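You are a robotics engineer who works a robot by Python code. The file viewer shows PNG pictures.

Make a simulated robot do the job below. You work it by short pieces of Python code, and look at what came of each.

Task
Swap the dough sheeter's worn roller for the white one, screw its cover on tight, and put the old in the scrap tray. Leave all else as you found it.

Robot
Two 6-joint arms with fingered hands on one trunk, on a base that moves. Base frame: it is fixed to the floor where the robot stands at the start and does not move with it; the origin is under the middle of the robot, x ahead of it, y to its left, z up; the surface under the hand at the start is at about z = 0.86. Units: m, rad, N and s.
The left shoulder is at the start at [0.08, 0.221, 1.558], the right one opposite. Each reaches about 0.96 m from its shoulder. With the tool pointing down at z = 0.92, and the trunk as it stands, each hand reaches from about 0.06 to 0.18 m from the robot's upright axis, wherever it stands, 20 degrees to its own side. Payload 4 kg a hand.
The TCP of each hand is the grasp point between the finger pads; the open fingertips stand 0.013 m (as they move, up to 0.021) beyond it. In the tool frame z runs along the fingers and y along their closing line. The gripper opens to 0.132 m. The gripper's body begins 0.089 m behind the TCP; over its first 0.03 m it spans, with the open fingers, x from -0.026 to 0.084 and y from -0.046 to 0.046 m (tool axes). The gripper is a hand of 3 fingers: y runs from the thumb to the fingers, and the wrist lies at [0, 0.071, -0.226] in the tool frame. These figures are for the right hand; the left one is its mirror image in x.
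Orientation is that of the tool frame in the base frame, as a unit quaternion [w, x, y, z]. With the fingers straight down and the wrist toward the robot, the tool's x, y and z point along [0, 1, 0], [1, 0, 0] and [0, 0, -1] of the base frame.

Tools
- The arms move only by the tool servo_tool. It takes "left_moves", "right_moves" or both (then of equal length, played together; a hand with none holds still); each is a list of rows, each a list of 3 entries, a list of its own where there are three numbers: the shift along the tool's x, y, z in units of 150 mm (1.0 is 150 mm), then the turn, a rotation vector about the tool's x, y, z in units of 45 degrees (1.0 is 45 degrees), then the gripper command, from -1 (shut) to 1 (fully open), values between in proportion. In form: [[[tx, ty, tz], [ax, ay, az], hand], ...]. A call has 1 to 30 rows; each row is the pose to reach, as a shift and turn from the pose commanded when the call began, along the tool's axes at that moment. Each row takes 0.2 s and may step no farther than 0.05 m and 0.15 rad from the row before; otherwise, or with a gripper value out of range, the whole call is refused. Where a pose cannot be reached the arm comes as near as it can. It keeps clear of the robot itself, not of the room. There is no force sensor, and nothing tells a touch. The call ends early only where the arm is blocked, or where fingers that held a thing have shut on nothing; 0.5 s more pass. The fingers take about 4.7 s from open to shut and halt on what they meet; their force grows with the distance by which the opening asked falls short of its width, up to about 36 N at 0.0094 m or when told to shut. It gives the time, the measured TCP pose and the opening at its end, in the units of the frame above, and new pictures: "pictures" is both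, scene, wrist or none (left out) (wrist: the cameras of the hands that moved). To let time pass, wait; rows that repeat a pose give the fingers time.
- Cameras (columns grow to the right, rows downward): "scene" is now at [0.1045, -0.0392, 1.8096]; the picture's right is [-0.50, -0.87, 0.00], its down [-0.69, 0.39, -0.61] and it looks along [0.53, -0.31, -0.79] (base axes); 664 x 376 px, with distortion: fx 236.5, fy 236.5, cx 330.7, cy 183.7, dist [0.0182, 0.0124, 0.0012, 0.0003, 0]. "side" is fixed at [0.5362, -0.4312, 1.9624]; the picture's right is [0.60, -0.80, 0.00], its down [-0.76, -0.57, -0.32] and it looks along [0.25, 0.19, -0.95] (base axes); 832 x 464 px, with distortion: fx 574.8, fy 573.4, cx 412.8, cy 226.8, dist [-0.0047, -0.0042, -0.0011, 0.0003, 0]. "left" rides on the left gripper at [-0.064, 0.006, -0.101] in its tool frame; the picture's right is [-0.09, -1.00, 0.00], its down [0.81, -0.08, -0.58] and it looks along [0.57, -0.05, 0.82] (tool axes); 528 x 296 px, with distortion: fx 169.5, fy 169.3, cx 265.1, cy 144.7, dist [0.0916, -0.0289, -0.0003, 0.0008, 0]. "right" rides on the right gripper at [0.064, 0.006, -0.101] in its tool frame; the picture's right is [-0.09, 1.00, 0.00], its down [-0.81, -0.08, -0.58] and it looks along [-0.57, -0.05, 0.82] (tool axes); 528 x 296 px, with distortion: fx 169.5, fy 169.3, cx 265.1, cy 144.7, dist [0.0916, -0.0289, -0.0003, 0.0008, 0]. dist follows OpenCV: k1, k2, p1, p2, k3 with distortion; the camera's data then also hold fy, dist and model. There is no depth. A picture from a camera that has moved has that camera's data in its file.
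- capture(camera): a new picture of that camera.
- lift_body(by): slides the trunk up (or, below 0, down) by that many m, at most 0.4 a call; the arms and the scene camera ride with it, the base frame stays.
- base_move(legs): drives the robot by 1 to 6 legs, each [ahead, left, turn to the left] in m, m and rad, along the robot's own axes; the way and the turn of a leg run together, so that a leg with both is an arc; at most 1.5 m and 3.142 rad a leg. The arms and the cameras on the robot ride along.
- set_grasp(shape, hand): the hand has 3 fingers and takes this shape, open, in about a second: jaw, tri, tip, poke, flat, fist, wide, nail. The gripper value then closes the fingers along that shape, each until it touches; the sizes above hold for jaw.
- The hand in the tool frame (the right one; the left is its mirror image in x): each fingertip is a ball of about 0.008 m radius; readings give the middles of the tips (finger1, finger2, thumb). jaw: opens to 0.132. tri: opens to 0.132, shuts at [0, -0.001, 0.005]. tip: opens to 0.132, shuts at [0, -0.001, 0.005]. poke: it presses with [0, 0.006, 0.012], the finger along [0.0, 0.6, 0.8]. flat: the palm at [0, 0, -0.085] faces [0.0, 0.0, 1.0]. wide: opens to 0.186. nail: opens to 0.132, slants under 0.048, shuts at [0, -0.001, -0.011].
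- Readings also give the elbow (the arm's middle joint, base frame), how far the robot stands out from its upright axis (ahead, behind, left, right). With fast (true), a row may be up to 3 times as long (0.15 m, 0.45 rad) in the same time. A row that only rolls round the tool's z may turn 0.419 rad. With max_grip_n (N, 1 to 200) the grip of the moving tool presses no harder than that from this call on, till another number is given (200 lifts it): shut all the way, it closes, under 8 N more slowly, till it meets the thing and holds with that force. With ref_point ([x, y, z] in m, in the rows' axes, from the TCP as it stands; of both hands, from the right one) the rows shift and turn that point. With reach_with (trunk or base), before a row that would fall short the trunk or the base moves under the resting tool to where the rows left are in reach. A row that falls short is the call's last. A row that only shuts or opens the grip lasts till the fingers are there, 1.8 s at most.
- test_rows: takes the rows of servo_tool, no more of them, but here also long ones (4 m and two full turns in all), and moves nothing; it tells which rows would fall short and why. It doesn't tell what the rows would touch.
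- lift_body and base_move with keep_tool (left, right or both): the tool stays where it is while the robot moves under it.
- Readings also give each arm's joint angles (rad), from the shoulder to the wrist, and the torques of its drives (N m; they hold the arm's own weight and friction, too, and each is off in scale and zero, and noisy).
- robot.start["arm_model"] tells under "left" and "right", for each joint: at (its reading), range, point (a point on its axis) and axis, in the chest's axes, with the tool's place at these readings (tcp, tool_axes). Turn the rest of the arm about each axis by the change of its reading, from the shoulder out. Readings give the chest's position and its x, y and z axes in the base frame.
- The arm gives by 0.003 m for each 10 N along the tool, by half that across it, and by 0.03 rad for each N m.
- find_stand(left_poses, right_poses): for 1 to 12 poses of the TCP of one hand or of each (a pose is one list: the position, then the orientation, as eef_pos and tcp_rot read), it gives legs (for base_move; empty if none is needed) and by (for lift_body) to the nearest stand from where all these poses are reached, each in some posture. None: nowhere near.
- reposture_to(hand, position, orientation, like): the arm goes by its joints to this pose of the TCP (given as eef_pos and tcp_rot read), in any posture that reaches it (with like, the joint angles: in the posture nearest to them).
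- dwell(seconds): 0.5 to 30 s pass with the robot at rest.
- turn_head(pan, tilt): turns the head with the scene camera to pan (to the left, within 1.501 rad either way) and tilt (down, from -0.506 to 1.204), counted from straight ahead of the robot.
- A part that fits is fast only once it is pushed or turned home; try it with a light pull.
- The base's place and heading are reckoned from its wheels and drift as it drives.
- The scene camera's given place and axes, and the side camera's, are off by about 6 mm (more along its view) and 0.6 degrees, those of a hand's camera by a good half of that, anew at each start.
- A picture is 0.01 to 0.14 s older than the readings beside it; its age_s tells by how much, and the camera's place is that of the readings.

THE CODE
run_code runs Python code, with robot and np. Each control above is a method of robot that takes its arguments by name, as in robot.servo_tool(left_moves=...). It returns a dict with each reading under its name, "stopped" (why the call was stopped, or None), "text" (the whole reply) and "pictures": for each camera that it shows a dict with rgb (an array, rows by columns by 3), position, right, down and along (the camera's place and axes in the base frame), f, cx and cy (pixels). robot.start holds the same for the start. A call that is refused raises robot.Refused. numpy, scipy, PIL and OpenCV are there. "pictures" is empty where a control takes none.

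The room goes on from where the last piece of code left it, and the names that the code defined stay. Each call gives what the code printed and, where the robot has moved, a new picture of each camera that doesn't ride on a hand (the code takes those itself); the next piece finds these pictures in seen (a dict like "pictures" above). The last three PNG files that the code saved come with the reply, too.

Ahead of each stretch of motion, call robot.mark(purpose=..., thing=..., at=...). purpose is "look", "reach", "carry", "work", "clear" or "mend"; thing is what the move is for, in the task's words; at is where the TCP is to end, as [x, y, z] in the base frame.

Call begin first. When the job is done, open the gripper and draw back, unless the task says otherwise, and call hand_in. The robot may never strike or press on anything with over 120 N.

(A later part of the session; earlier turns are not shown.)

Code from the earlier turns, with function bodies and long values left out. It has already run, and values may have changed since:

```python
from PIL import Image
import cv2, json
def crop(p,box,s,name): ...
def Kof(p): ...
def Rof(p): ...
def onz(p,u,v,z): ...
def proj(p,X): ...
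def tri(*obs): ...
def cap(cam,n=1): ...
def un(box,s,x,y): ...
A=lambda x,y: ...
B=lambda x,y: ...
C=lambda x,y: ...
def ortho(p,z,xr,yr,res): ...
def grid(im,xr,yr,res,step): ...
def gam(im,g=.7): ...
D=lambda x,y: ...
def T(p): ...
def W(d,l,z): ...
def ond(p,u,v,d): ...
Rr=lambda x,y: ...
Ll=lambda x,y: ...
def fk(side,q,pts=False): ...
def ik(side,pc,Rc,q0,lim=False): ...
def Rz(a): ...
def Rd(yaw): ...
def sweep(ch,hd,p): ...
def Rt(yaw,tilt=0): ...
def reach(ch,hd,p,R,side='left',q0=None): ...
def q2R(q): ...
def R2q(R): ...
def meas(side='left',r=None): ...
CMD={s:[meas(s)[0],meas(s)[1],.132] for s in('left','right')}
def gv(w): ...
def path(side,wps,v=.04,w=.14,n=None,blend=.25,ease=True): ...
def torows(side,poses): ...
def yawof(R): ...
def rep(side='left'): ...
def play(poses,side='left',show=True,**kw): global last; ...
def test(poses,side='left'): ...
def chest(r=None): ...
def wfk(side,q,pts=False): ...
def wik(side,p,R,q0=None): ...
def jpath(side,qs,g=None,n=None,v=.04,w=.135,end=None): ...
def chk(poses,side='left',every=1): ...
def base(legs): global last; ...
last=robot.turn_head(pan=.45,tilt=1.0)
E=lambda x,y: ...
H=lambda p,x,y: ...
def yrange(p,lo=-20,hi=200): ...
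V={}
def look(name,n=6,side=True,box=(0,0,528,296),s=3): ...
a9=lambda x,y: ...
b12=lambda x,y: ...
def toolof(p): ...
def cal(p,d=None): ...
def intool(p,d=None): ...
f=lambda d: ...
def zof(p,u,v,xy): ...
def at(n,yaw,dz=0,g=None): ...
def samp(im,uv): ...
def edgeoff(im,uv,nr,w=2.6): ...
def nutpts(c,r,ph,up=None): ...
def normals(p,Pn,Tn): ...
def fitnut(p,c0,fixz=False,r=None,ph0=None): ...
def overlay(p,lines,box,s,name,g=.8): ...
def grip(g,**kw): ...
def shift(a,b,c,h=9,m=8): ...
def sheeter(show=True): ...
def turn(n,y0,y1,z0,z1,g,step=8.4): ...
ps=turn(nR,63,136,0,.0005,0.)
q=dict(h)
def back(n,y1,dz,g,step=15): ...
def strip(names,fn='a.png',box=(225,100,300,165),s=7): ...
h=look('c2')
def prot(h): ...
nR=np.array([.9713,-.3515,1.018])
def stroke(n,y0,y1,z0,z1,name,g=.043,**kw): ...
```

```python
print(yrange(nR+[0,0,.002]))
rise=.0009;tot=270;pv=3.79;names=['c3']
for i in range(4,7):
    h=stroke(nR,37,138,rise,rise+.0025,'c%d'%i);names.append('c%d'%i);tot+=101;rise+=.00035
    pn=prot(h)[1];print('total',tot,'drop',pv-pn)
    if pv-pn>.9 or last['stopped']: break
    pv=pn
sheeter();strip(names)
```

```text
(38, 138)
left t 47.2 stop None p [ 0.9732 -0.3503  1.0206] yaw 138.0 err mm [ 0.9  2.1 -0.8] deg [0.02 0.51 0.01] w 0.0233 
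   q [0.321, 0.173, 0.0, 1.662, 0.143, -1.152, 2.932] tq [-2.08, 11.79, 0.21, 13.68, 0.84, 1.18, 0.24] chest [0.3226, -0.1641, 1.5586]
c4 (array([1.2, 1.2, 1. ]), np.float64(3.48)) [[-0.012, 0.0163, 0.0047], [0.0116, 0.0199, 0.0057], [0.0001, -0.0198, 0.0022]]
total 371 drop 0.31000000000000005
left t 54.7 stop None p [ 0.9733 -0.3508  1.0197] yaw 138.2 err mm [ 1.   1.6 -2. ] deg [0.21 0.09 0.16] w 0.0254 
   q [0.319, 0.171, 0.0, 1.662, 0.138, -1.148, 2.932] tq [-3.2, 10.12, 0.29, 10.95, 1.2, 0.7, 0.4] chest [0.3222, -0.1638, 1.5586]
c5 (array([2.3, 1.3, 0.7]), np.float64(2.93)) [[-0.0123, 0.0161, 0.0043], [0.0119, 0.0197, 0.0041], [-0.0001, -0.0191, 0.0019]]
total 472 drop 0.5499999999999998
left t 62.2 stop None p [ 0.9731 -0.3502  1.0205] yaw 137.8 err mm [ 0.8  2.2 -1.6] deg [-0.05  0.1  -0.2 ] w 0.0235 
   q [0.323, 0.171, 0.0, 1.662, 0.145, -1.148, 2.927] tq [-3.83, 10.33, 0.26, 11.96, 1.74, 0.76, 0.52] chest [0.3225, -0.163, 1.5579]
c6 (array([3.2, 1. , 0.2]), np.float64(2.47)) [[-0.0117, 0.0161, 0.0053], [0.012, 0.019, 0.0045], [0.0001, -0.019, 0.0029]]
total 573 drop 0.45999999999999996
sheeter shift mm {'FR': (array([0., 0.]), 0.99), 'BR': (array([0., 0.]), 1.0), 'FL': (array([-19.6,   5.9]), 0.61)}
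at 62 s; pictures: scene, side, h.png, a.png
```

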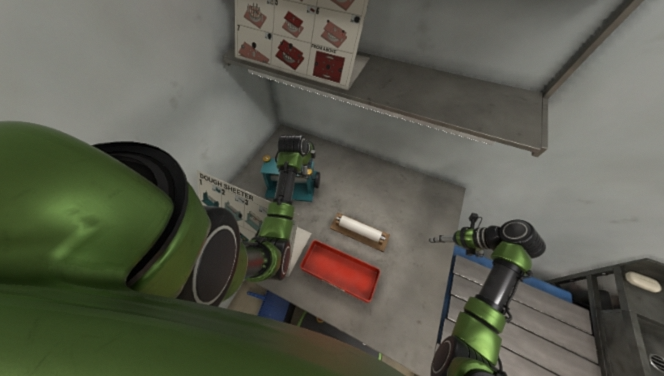

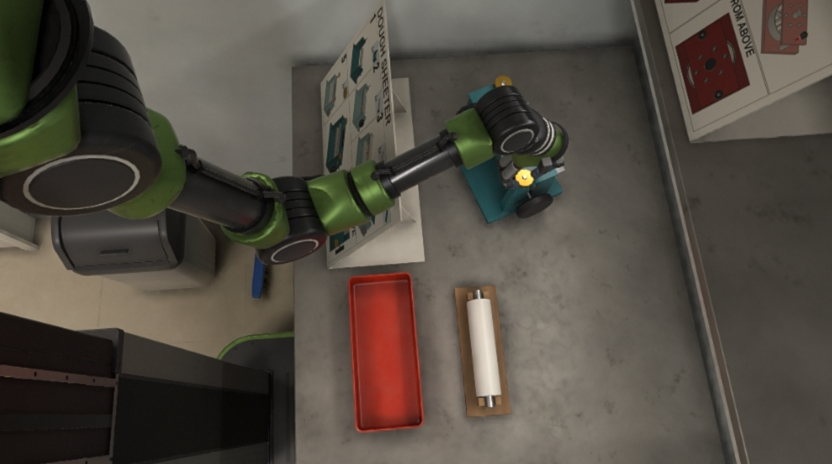

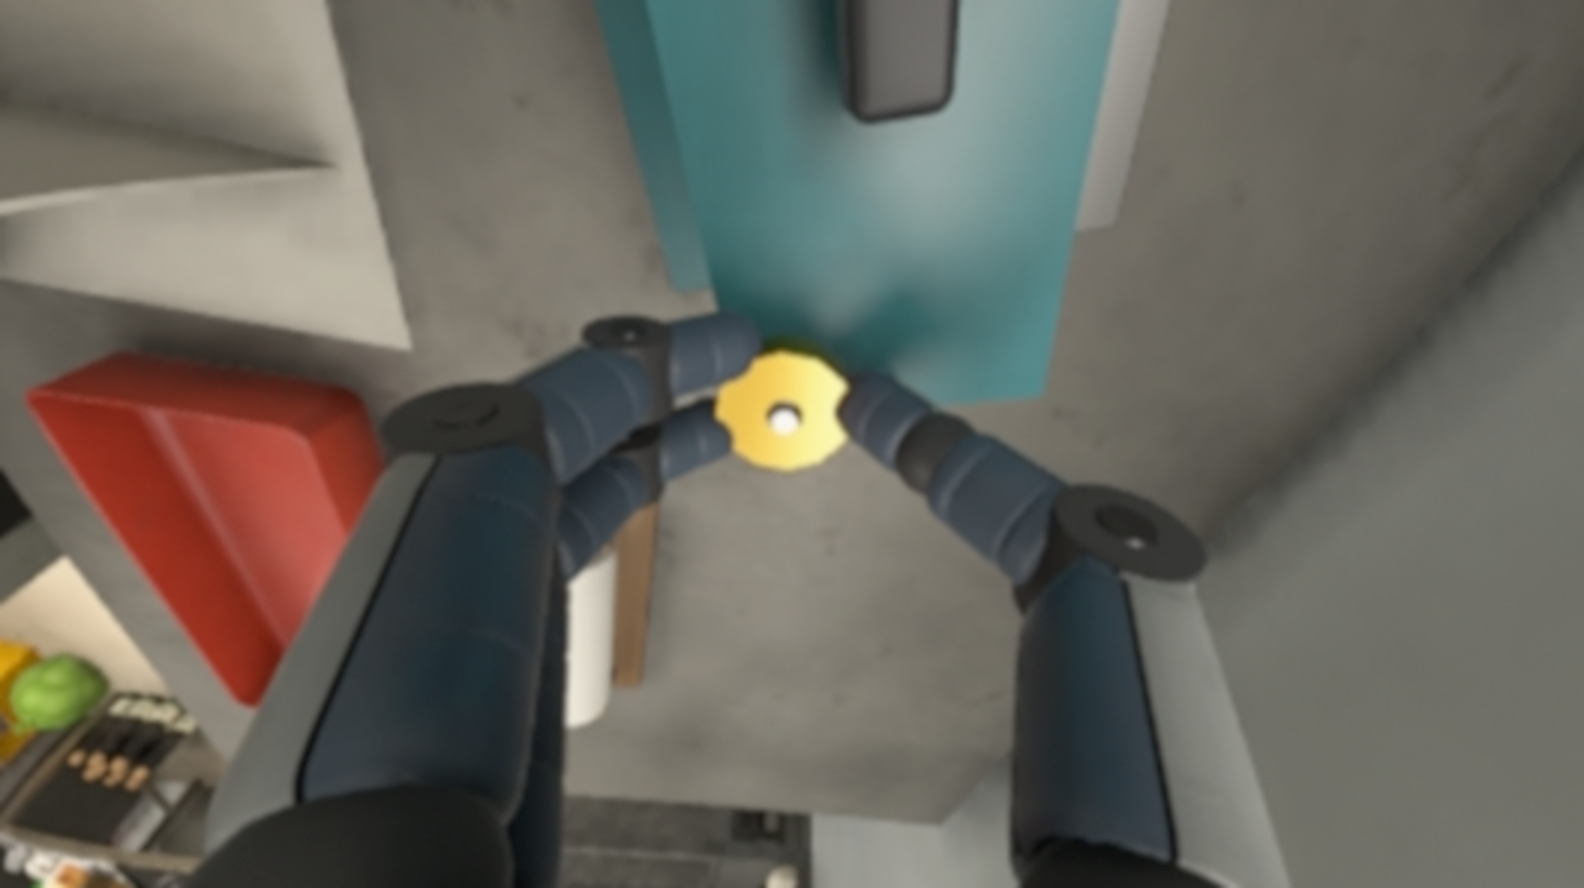

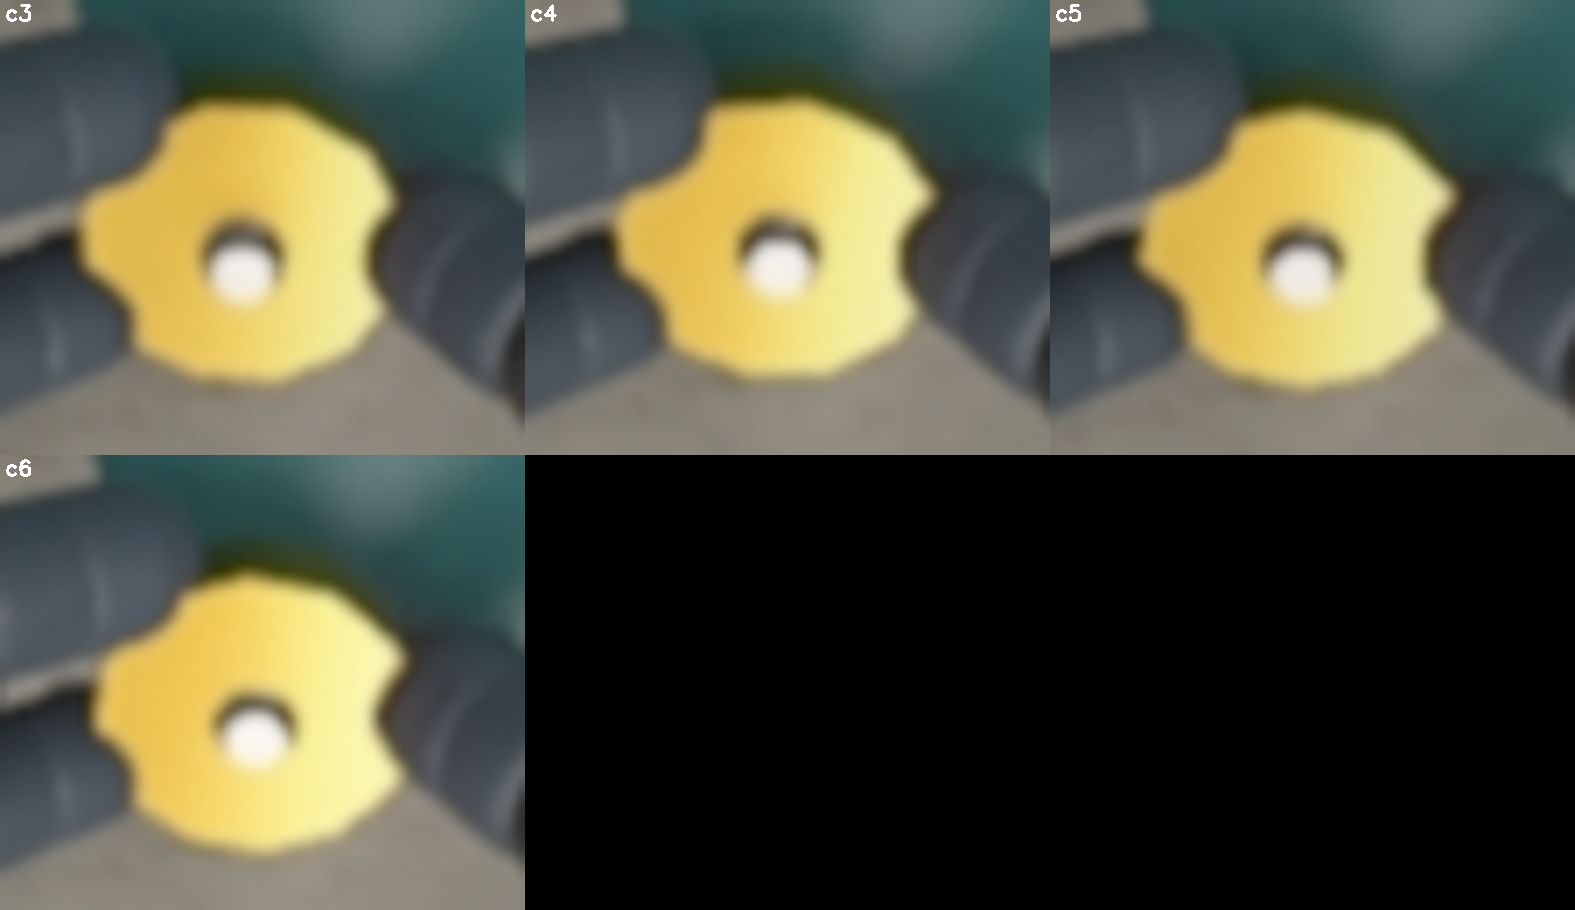

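```python
def prot(h):
    im=h['rgb'].astype(float);p=intool(h);x,_=fitnut(p,np.array([0,.001,0]))
    c=x[:3];ex=np.array([1,0,0.])
    def edge(xx,w=3):
        Pn=np.array([c+ex*xx+[0,s,0] for s in (-.0007,0,.0007)]);uv,nr=normals(p,Pn,np.tile([0,.01,0],(3,1)))
        for ww in (w,2.2,2.2):
            o,_=edgeoff(h['rgb'],uv,nr,ww);uv=uv+o[:,None]*nr
        return uv.mean(0)
    a=onz(p,*edge(-.016),c[2]);b=onz(p,*edge(.016),c[2]);m=(a+b)/2
    xs=np.arange(.013,0,-.0003);S=samp(im,proj(p,[m+ex*s for s in xs]));k=(S[:,0]-S[:,2])/(S[:,0]+S[:,2]+1)
    i=np.argmax(k<k[:4].mean()*.55);e=edge(xs[i]);t=zof(p,*e,m+ex*.0035)
    return np.round(m*1e3,1),round(float(c[2]-t[2])*1e3,2),round(float(x[3]),1)
rise=.0022;pv=prot(V['c6'])[1];names=['c6']
for i in range(7,9):
    h=stroke(nR,41,138,rise,rise+.003,'c%d'%i);names.append('c%d'%i);tot+=97;rise+=.0004
    pn=prot(h)[1];print('total',tot,'drop',pv-pn)
    if pv-pn>.9 or pv-pn<.1 or last['stopped']: break
    pv=pn
sheeter();strip(names)
```

```text
left t 69.9 stop None p [ 0.9726 -0.3492  1.0206] yaw 137.8 err mm [ 0.3  3.2 -2.6] deg [ 0.   0.  -0.2] w 0.0247 
   q [0.323, 0.171, 0.0, 1.663, 0.143, -1.15, 2.925] tq [-4.08, 10.61, 0.26, 12.02, 1.8, 0.9, 0.53] chest [0.3224, -0.163, 1.5579]
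c7 (array([3.3, 0.8, 0.9]), 2.18, 22.5) [[-0.0119, 0.0162, 0.0039], [0.012, 0.019, 0.0045], [0.0005, -0.0191, 0.0023]]
total 670 drop 0.2599999999999998
left t 77.2 stop None p [ 0.9728 -0.3495  1.021 ] yaw 137.9 err mm [ 0.5  2.9 -2.6] deg [ 0.06  0.15 -0.1 ] w 0.0239 
   q [0.321, 0.173, 0.0, 1.662, 0.141, -1.154, 2.927] tq [-3.92, 10.36, 0.19, 12.27, 1.73, 0.85, 0.5] chest [0.3225, -0.1629, 1.5579]
c8 (array([3. , 1.1, 0.7]), 1.83, 22.2) [[-0.0119, 0.0162, 0.0039], [0.012, 0.019, 0.0045], [0.0005, -0.0191, 0.0023]]
total 767 drop 0.3500000000000001
sheeter shift mm {'FR': (array([0., 0.]), 0.99), 'BR': (array([0., 0.]), 1.0), 'FL': (array([-19.8,   5.2]), 0.62)}
at 77 s; pictures: scene, side, h.png, a.png
```

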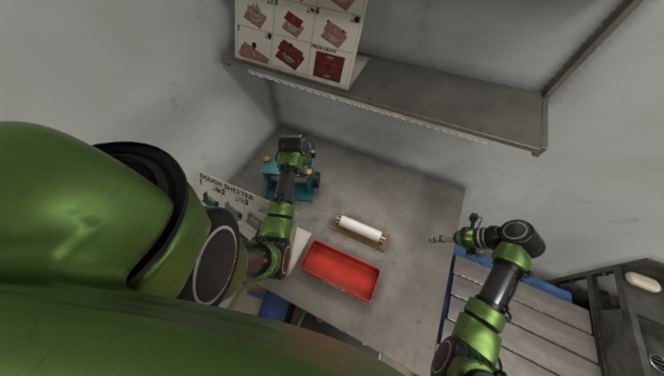

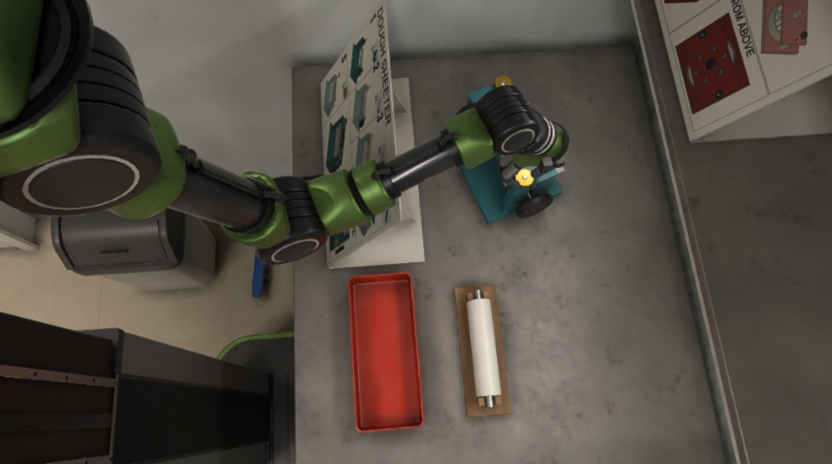

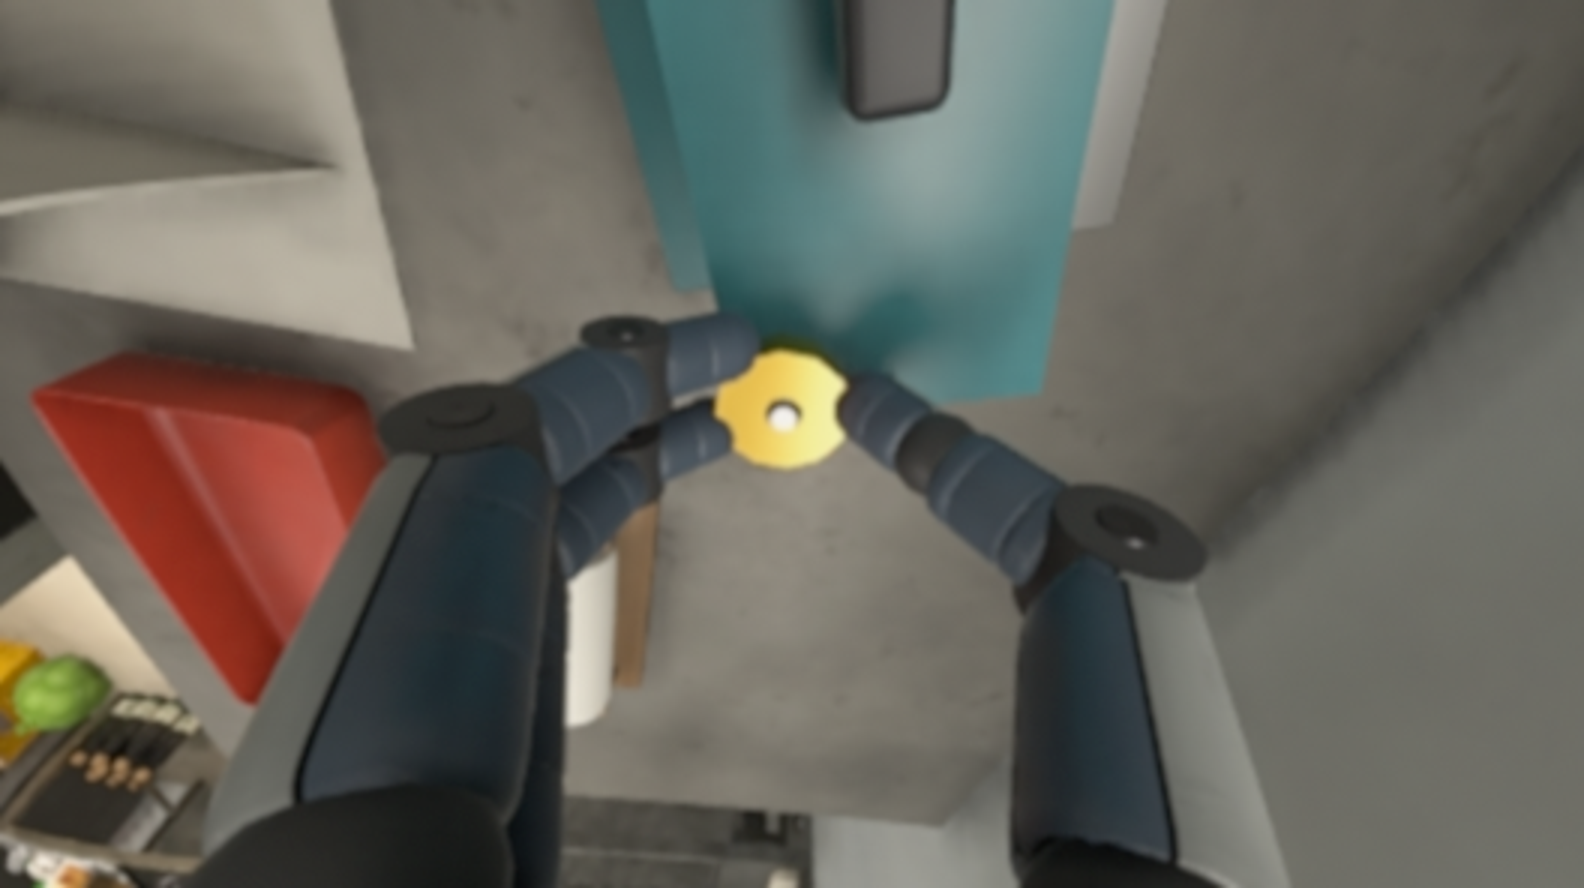

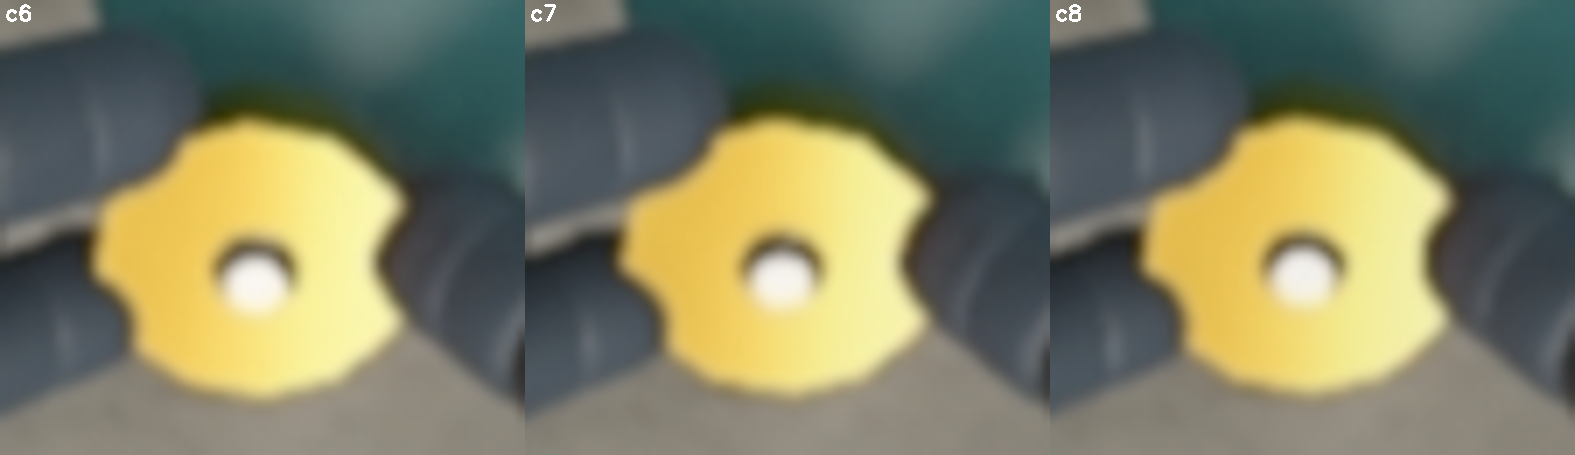

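```python
def stroke(n,y0,y1,z0,z1,name,g=.042,**kw):
    play([(CMD['left'][0],CMD['left'][1],g)]+back(n,y0,z0,g),show=False)
    h=look(name+'o',4);print(name,'open',prot(h),'err',np.round((meas()[0]-CMD['left'][0])*1e3,1))
    if last['stopped']: return h
    play([at(n,y0,z0,0.)]+turn(n,y0,y1,z0,z1,0.),**kw)
    h=look(name,4);print(name,prot(h),last['left_fingertips']);return h
rise=.0028;pv=prot(V['c8'])[1];names=['c8']
for i in range(9,12):
    h=stroke(nR,40,138,rise,rise+.003,'c%d'%i);names.append('c%d'%i);tot+=98;rise+=.00035
    pn=prot(h)[1];print('total',tot,'drop',pv-pn)
    if pv-pn>.8 or pv-pn<.1 or last['stopped']: break
    pv=pn
sheeter();strip(names)
```

```text
c9 open (array([1.7, 0.7, 1.9]), 2.25, 13.9) err [ 0.8 -0.2 -0.7]
left t 85.0 stop None p [ 0.9726 -0.3494  1.0207] yaw 137.6 err mm [ 0.3  3.  -3.1] deg [ 0.06  0.15 -0.35] w 0.0234 
   q [0.323, 0.171, 0.0, 1.667, 0.143, -1.154, 2.922] tq [-4.16, 10.2, 0.28, 12.03, 1.87, 0.78, 0.56] chest [0.3232, -0.1639, 1.5587]
c9 (array([3.1, 0.4, 0.6]), 1.57, 23.6) [[-0.0112, 0.016, 0.0048], [0.0122, 0.0185, 0.0052], [0.0001, -0.0189, 0.0016]]
total 865 drop 0.26
c10 open (array([1.9, 0.6, 2.4]), 1.79, 13.9) err [-0.6 -0.1  0.6]
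left t 92.7 stop None p [ 0.9741 -0.3489  1.0203] yaw 137.8 err mm [ 1.8  3.5 -3.9] deg [ 0.12  0.3  -0.2 ] w 0.0239 
   q [0.323, 0.173, 0.0, 1.667, 0.145, -1.157, 2.925] tq [-3.32, 10.19, 0.11, 11.76, 1.6, 0.65, 0.45] chest [0.3225, -0.1637, 1.5589]
c10 (array([3.3, 1.4, 1.2]), 0.93, 22.0) [[-0.0111, 0.0156, 0.0036], [0.0119, 0.0192, 0.0047], [0.0001, -0.0171, 0.0032]]
total 963 drop 0.64
c11 open (array([1.6, 0.6, 2. ]), 1.39, 13.8) err [ 1.4  0.8 -0.4]
left t 100.3 stop None p [ 0.9719 -0.3482  1.0212] yaw 137.6 err mm [-0.4  4.2 -3.3] deg [-0.05  0.1  -0.35] w 0.0246 
   q [0.325, 0.171, 0.0, 1.669, 0.148, -1.155, 2.922] tq [-4.05, 10.52, 0.07, 12.31, 1.75, 0.87, 0.5] chest [0.3227, -0.164, 1.5566]
c11 (array([3.4, 0.5, 1.2]), 0.38, 22.8) [[-0.012, 0.0154, 0.0039], [0.0113, 0.0192, 0.0053], [0.0004, -0.019, 0.002]]
total 1061 drop 0.55
sheeter shift mm {'FR': (array([0., 0.]), 0.99), 'BR': (array([0., 0.]), 1.0), 'FL': (array([-19.1,   6.7]), 0.61)}
at 100 s; pictures: scene, side, h.png, a.png
```

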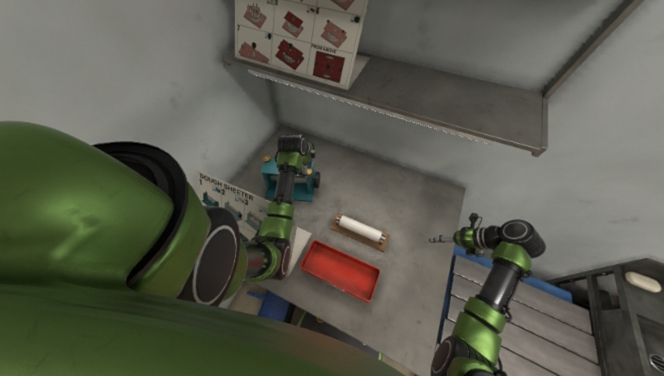

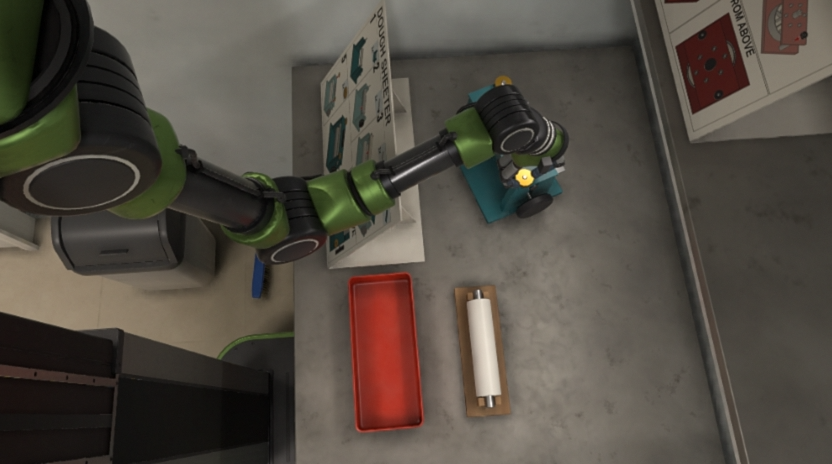

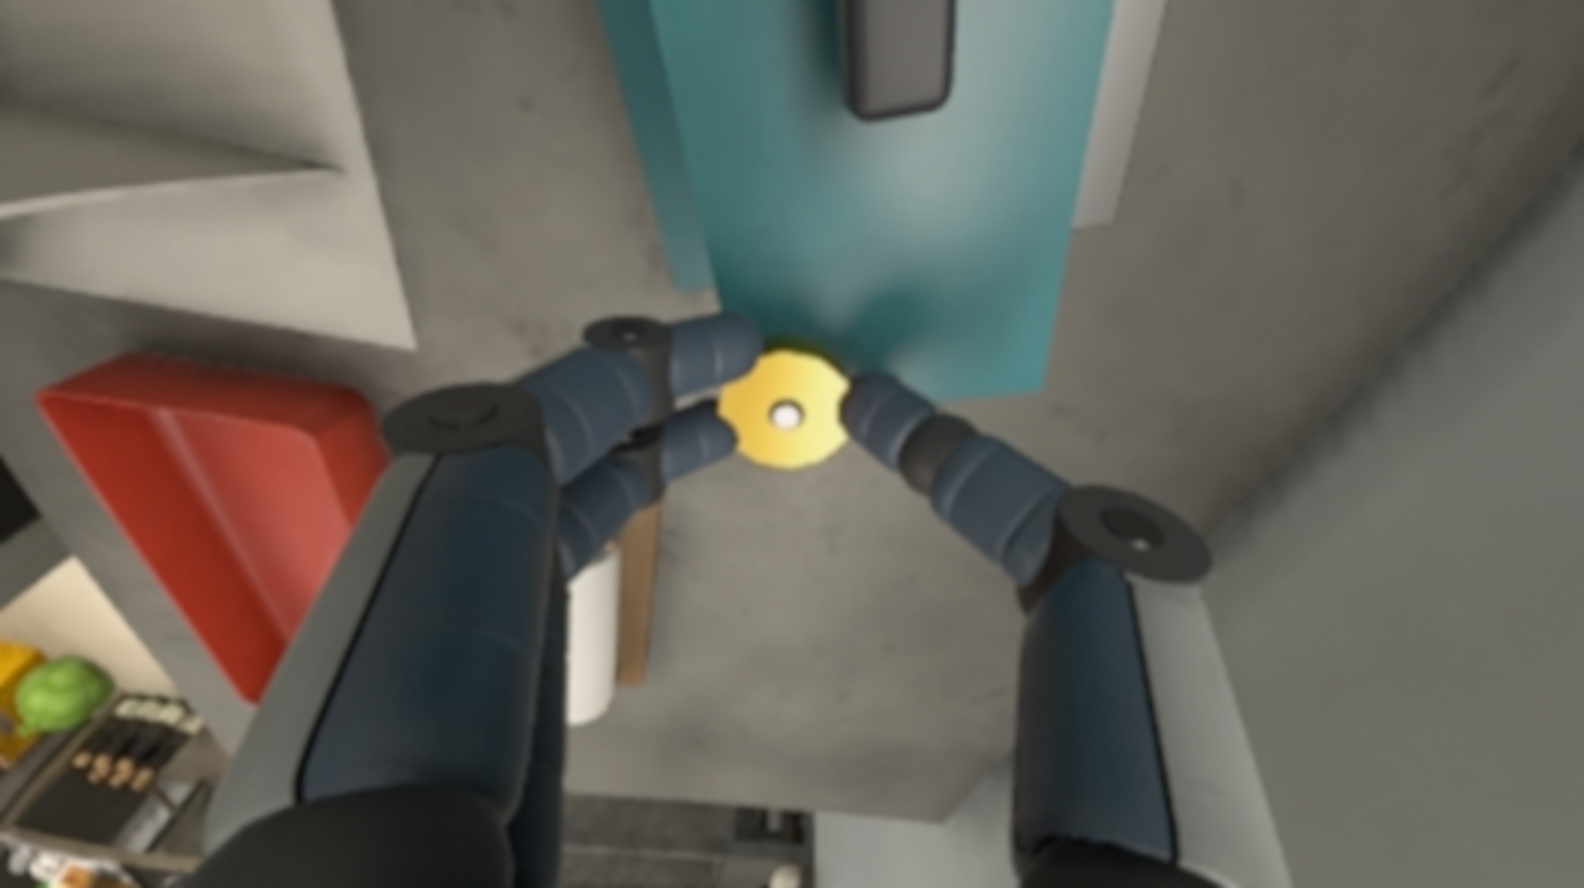

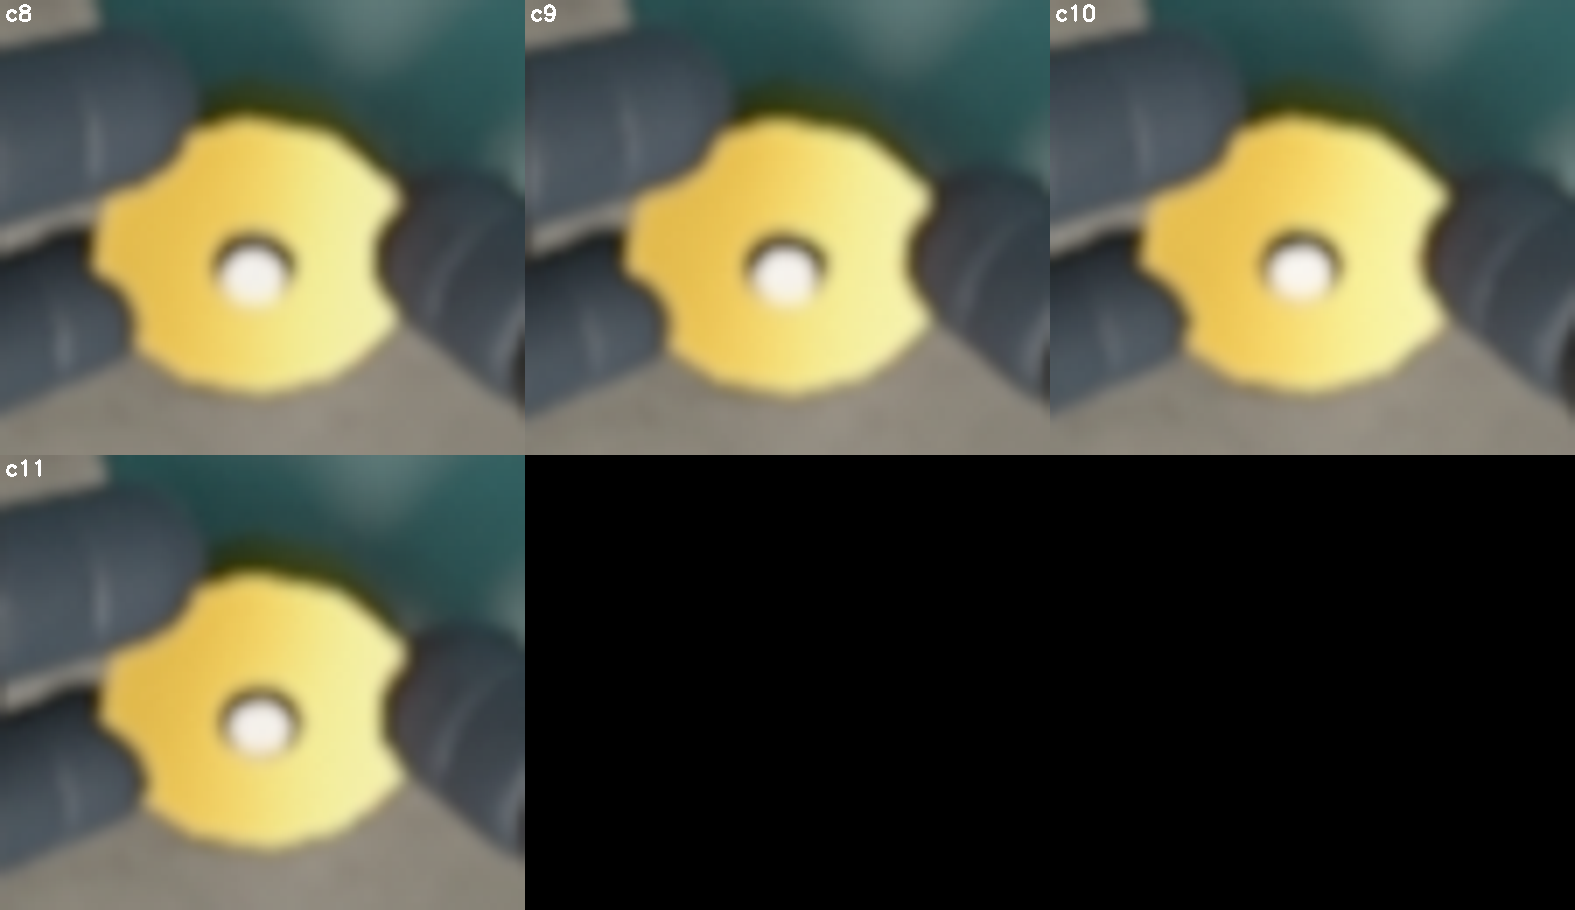

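```python
for k in ['h5','c2','c3','c4','c5','c6','c7','c8','c9','c10','c11']: print(k,prot(V[k]),toolof(V[k])[0][2],V[k]['rd']['left_eef_pos'][2],V[k]['cmd'][0][2])
rise=.0043;names=['c11']
for i in range(12,14):
    h=stroke(nR,41,138,rise,rise+.002,'c%d'%i);names.append('c%d'%i);tot+=97;rise+=.0004
    ez=(meas()[0][2]+toolof(h)[0][2])/2-CMD['left'][0][2];print('total',tot,'ez',ez)
    if ez>-.001 or last['stopped']: break
sheeter();strip(names)
```

```text
h5 (array([0.9, 1.8, 0.1]), 4.36, 13.0) 1.0164047691921827 1.0179 1.0185
c2 (array([1.1, 2.5, 0.3]), 4.11, 12.1) 1.0170918587919748 1.0184 1.0192
c3 (array([1.5, 2.3, 0.7]), 3.79, 12.0) 1.018508976171545 1.0199 1.021
c4 (array([1.2, 1.2, 1. ]), 3.48, 6.5) 1.017831403592528 1.0206 1.0214
c5 (array([2.3, 1.3, 0.8]), 2.94, 25.4) 1.0193137753835344 1.0197 1.02175
c6 (array([ 3. ,  0.9, -0.1]), 2.44, 23.9) 1.0194473191984854 1.0205 1.0221
c7 (array([3.3, 0.8, 0.9]), 2.18, 22.5) 1.0195490361265591 1.0206 1.0232
c8 (array([3. , 1.1, 0.7]), 1.83, 22.2) 1.01985755349073 1.021 1.0236
c9 (array([3.1, 0.4, 0.6]), 1.57, 23.6) 1.019852924426279 1.0207 1.0238
c10 (array([3.3, 1.4, 1.2]), 0.93, 22.0) 1.0207861551505921 1.0203 1.0241500000000001
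c11 (array([3.4, 0.5, 1.2]), 0.38, 22.8) 1.0220312206372082 1.0212 1.0245
c12 open (array([1.4, 0.7, 3. ]), 0.79, 14.9) err [-0.  -0.1  0.6]
left t 107.9 stop None p [ 0.9732 -0.3504  1.0256] yaw 137.9 err mm [0.9 2.  1.3] deg [ 0.2  -0.16 -0.1 ] w 0.0241 
   q [0.319, 0.173, 0.0, 1.672, 0.136, -1.157, 2.929] tq [-3.7, 8.14, -0.03, 9.33, 1.47, 0.32, 0.46] chest [0.3217, -0.1651, 1.5582]
c12 (array([4.4, 1. , 3.2]), -2.52, 24.1) [[-0.0118, 0.0157, 0.0047], [0.0122, 0.0189, 0.0056], [0.0003, -0.0193, 0.0019]]
total 1158 ez 0.00015959076649441073
sheeter shift mm {'FR': (array([0., 0.]), 1.0), 'BR': (array([0., 0.]), 1.0), 'FL': (array([-19.5,   5.4]), 0.61)}
at 108 s; pictures: scene, side, h.png, a.png
```

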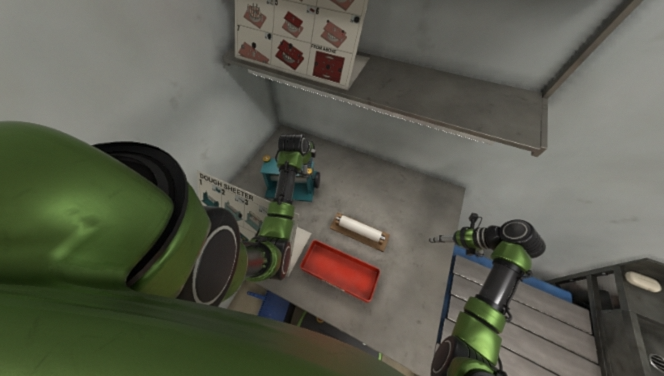

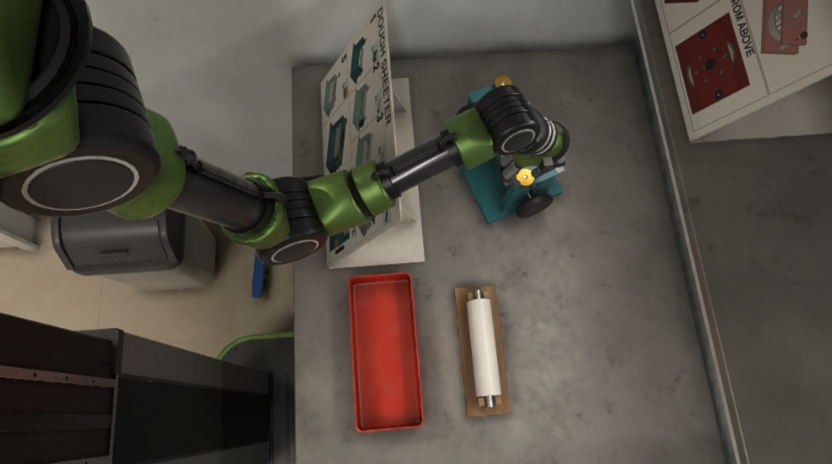

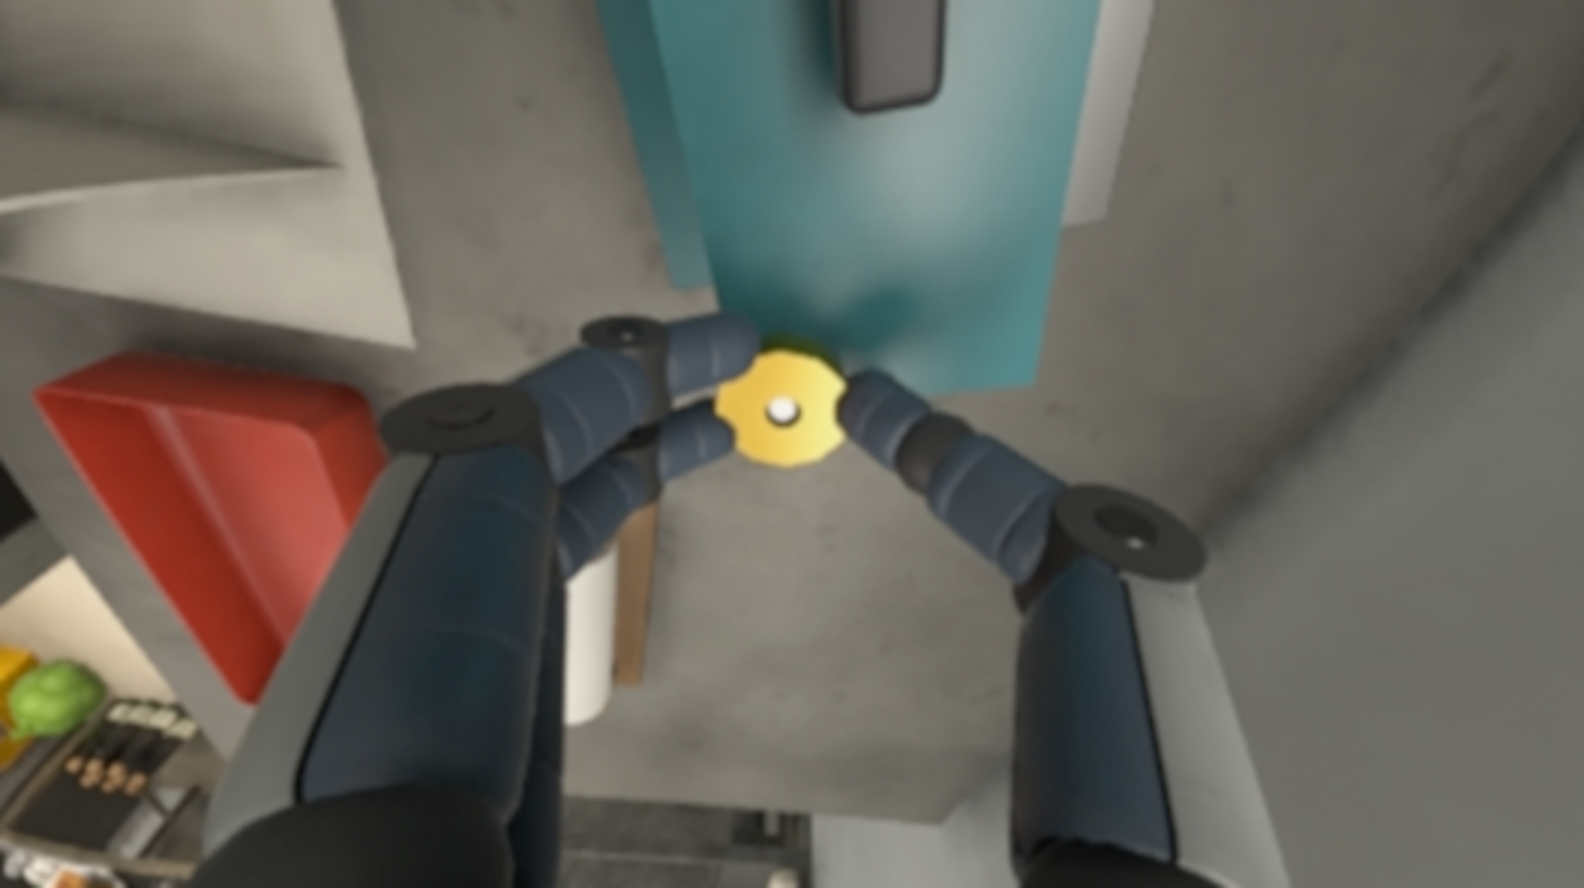

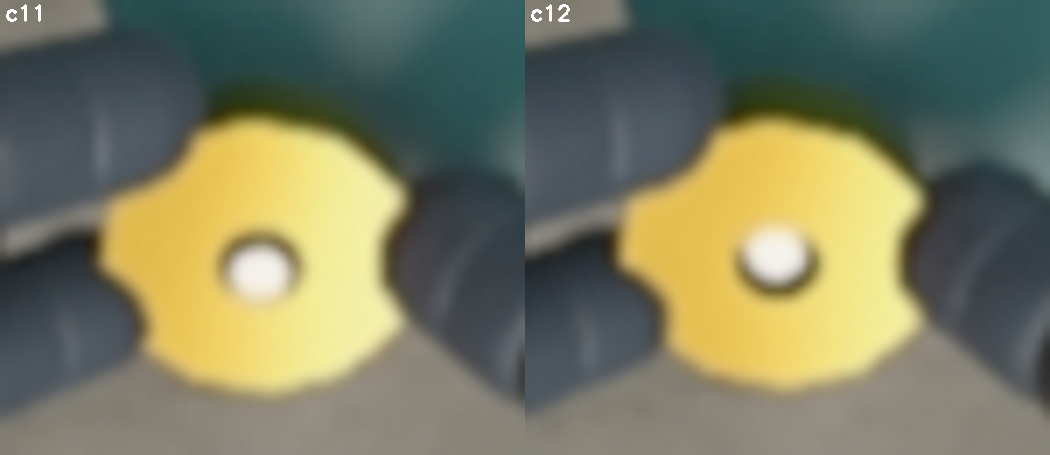

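```python
parkR=W(.47,.37,.875)
robot.mark(purpose='carry',thing='right cover nut',at=list(map(float,parkR)))
p0,R0_,_=CMD['left'];p1=p0+[.0009,.0022,0]
play([(p1+[0,0,z],R0_,0.) for z in (.001,.004,.008,.013,.019,.024)])
h=look('nR_up',box=(150,70,380,200),s=7);print(fitnut(intool(h),np.array([.003,.001,.001])),last['left_fingertips']);sheeter();
```

```text
left t 109.6 stop None p [ 0.9724 -0.3513  1.0492] yaw 137.9 err mm [-0.8 -1.1  0.9] deg [-0.15  0.06 -0.1 ] w 0.0237 
   q [0.323, 0.187, 0.0, 1.728, 0.14, -1.227, 2.939] tq [-0.23, 9.12, 0.15, 9.5, 0.11, 0.3, 0.01] chest [0.3212, -0.165, 1.558]
(array([ 0.0048,  0.0005,  0.0035, 22.0036]), np.float64(3.24)) [[-0.0118, 0.0157, 0.0047], [0.0122, 0.0189, 0.0056], [-0.0003, -0.02, 0.0029]]
sheeter shift mm {'FR': (array([0., 0.]), 1.0), 'BR': (array([0., 0.]), 1.0), 'FL': (array([-6.5, 13. ]), 0.62)}
at 110 s; pictures: scene, side, h.png
```

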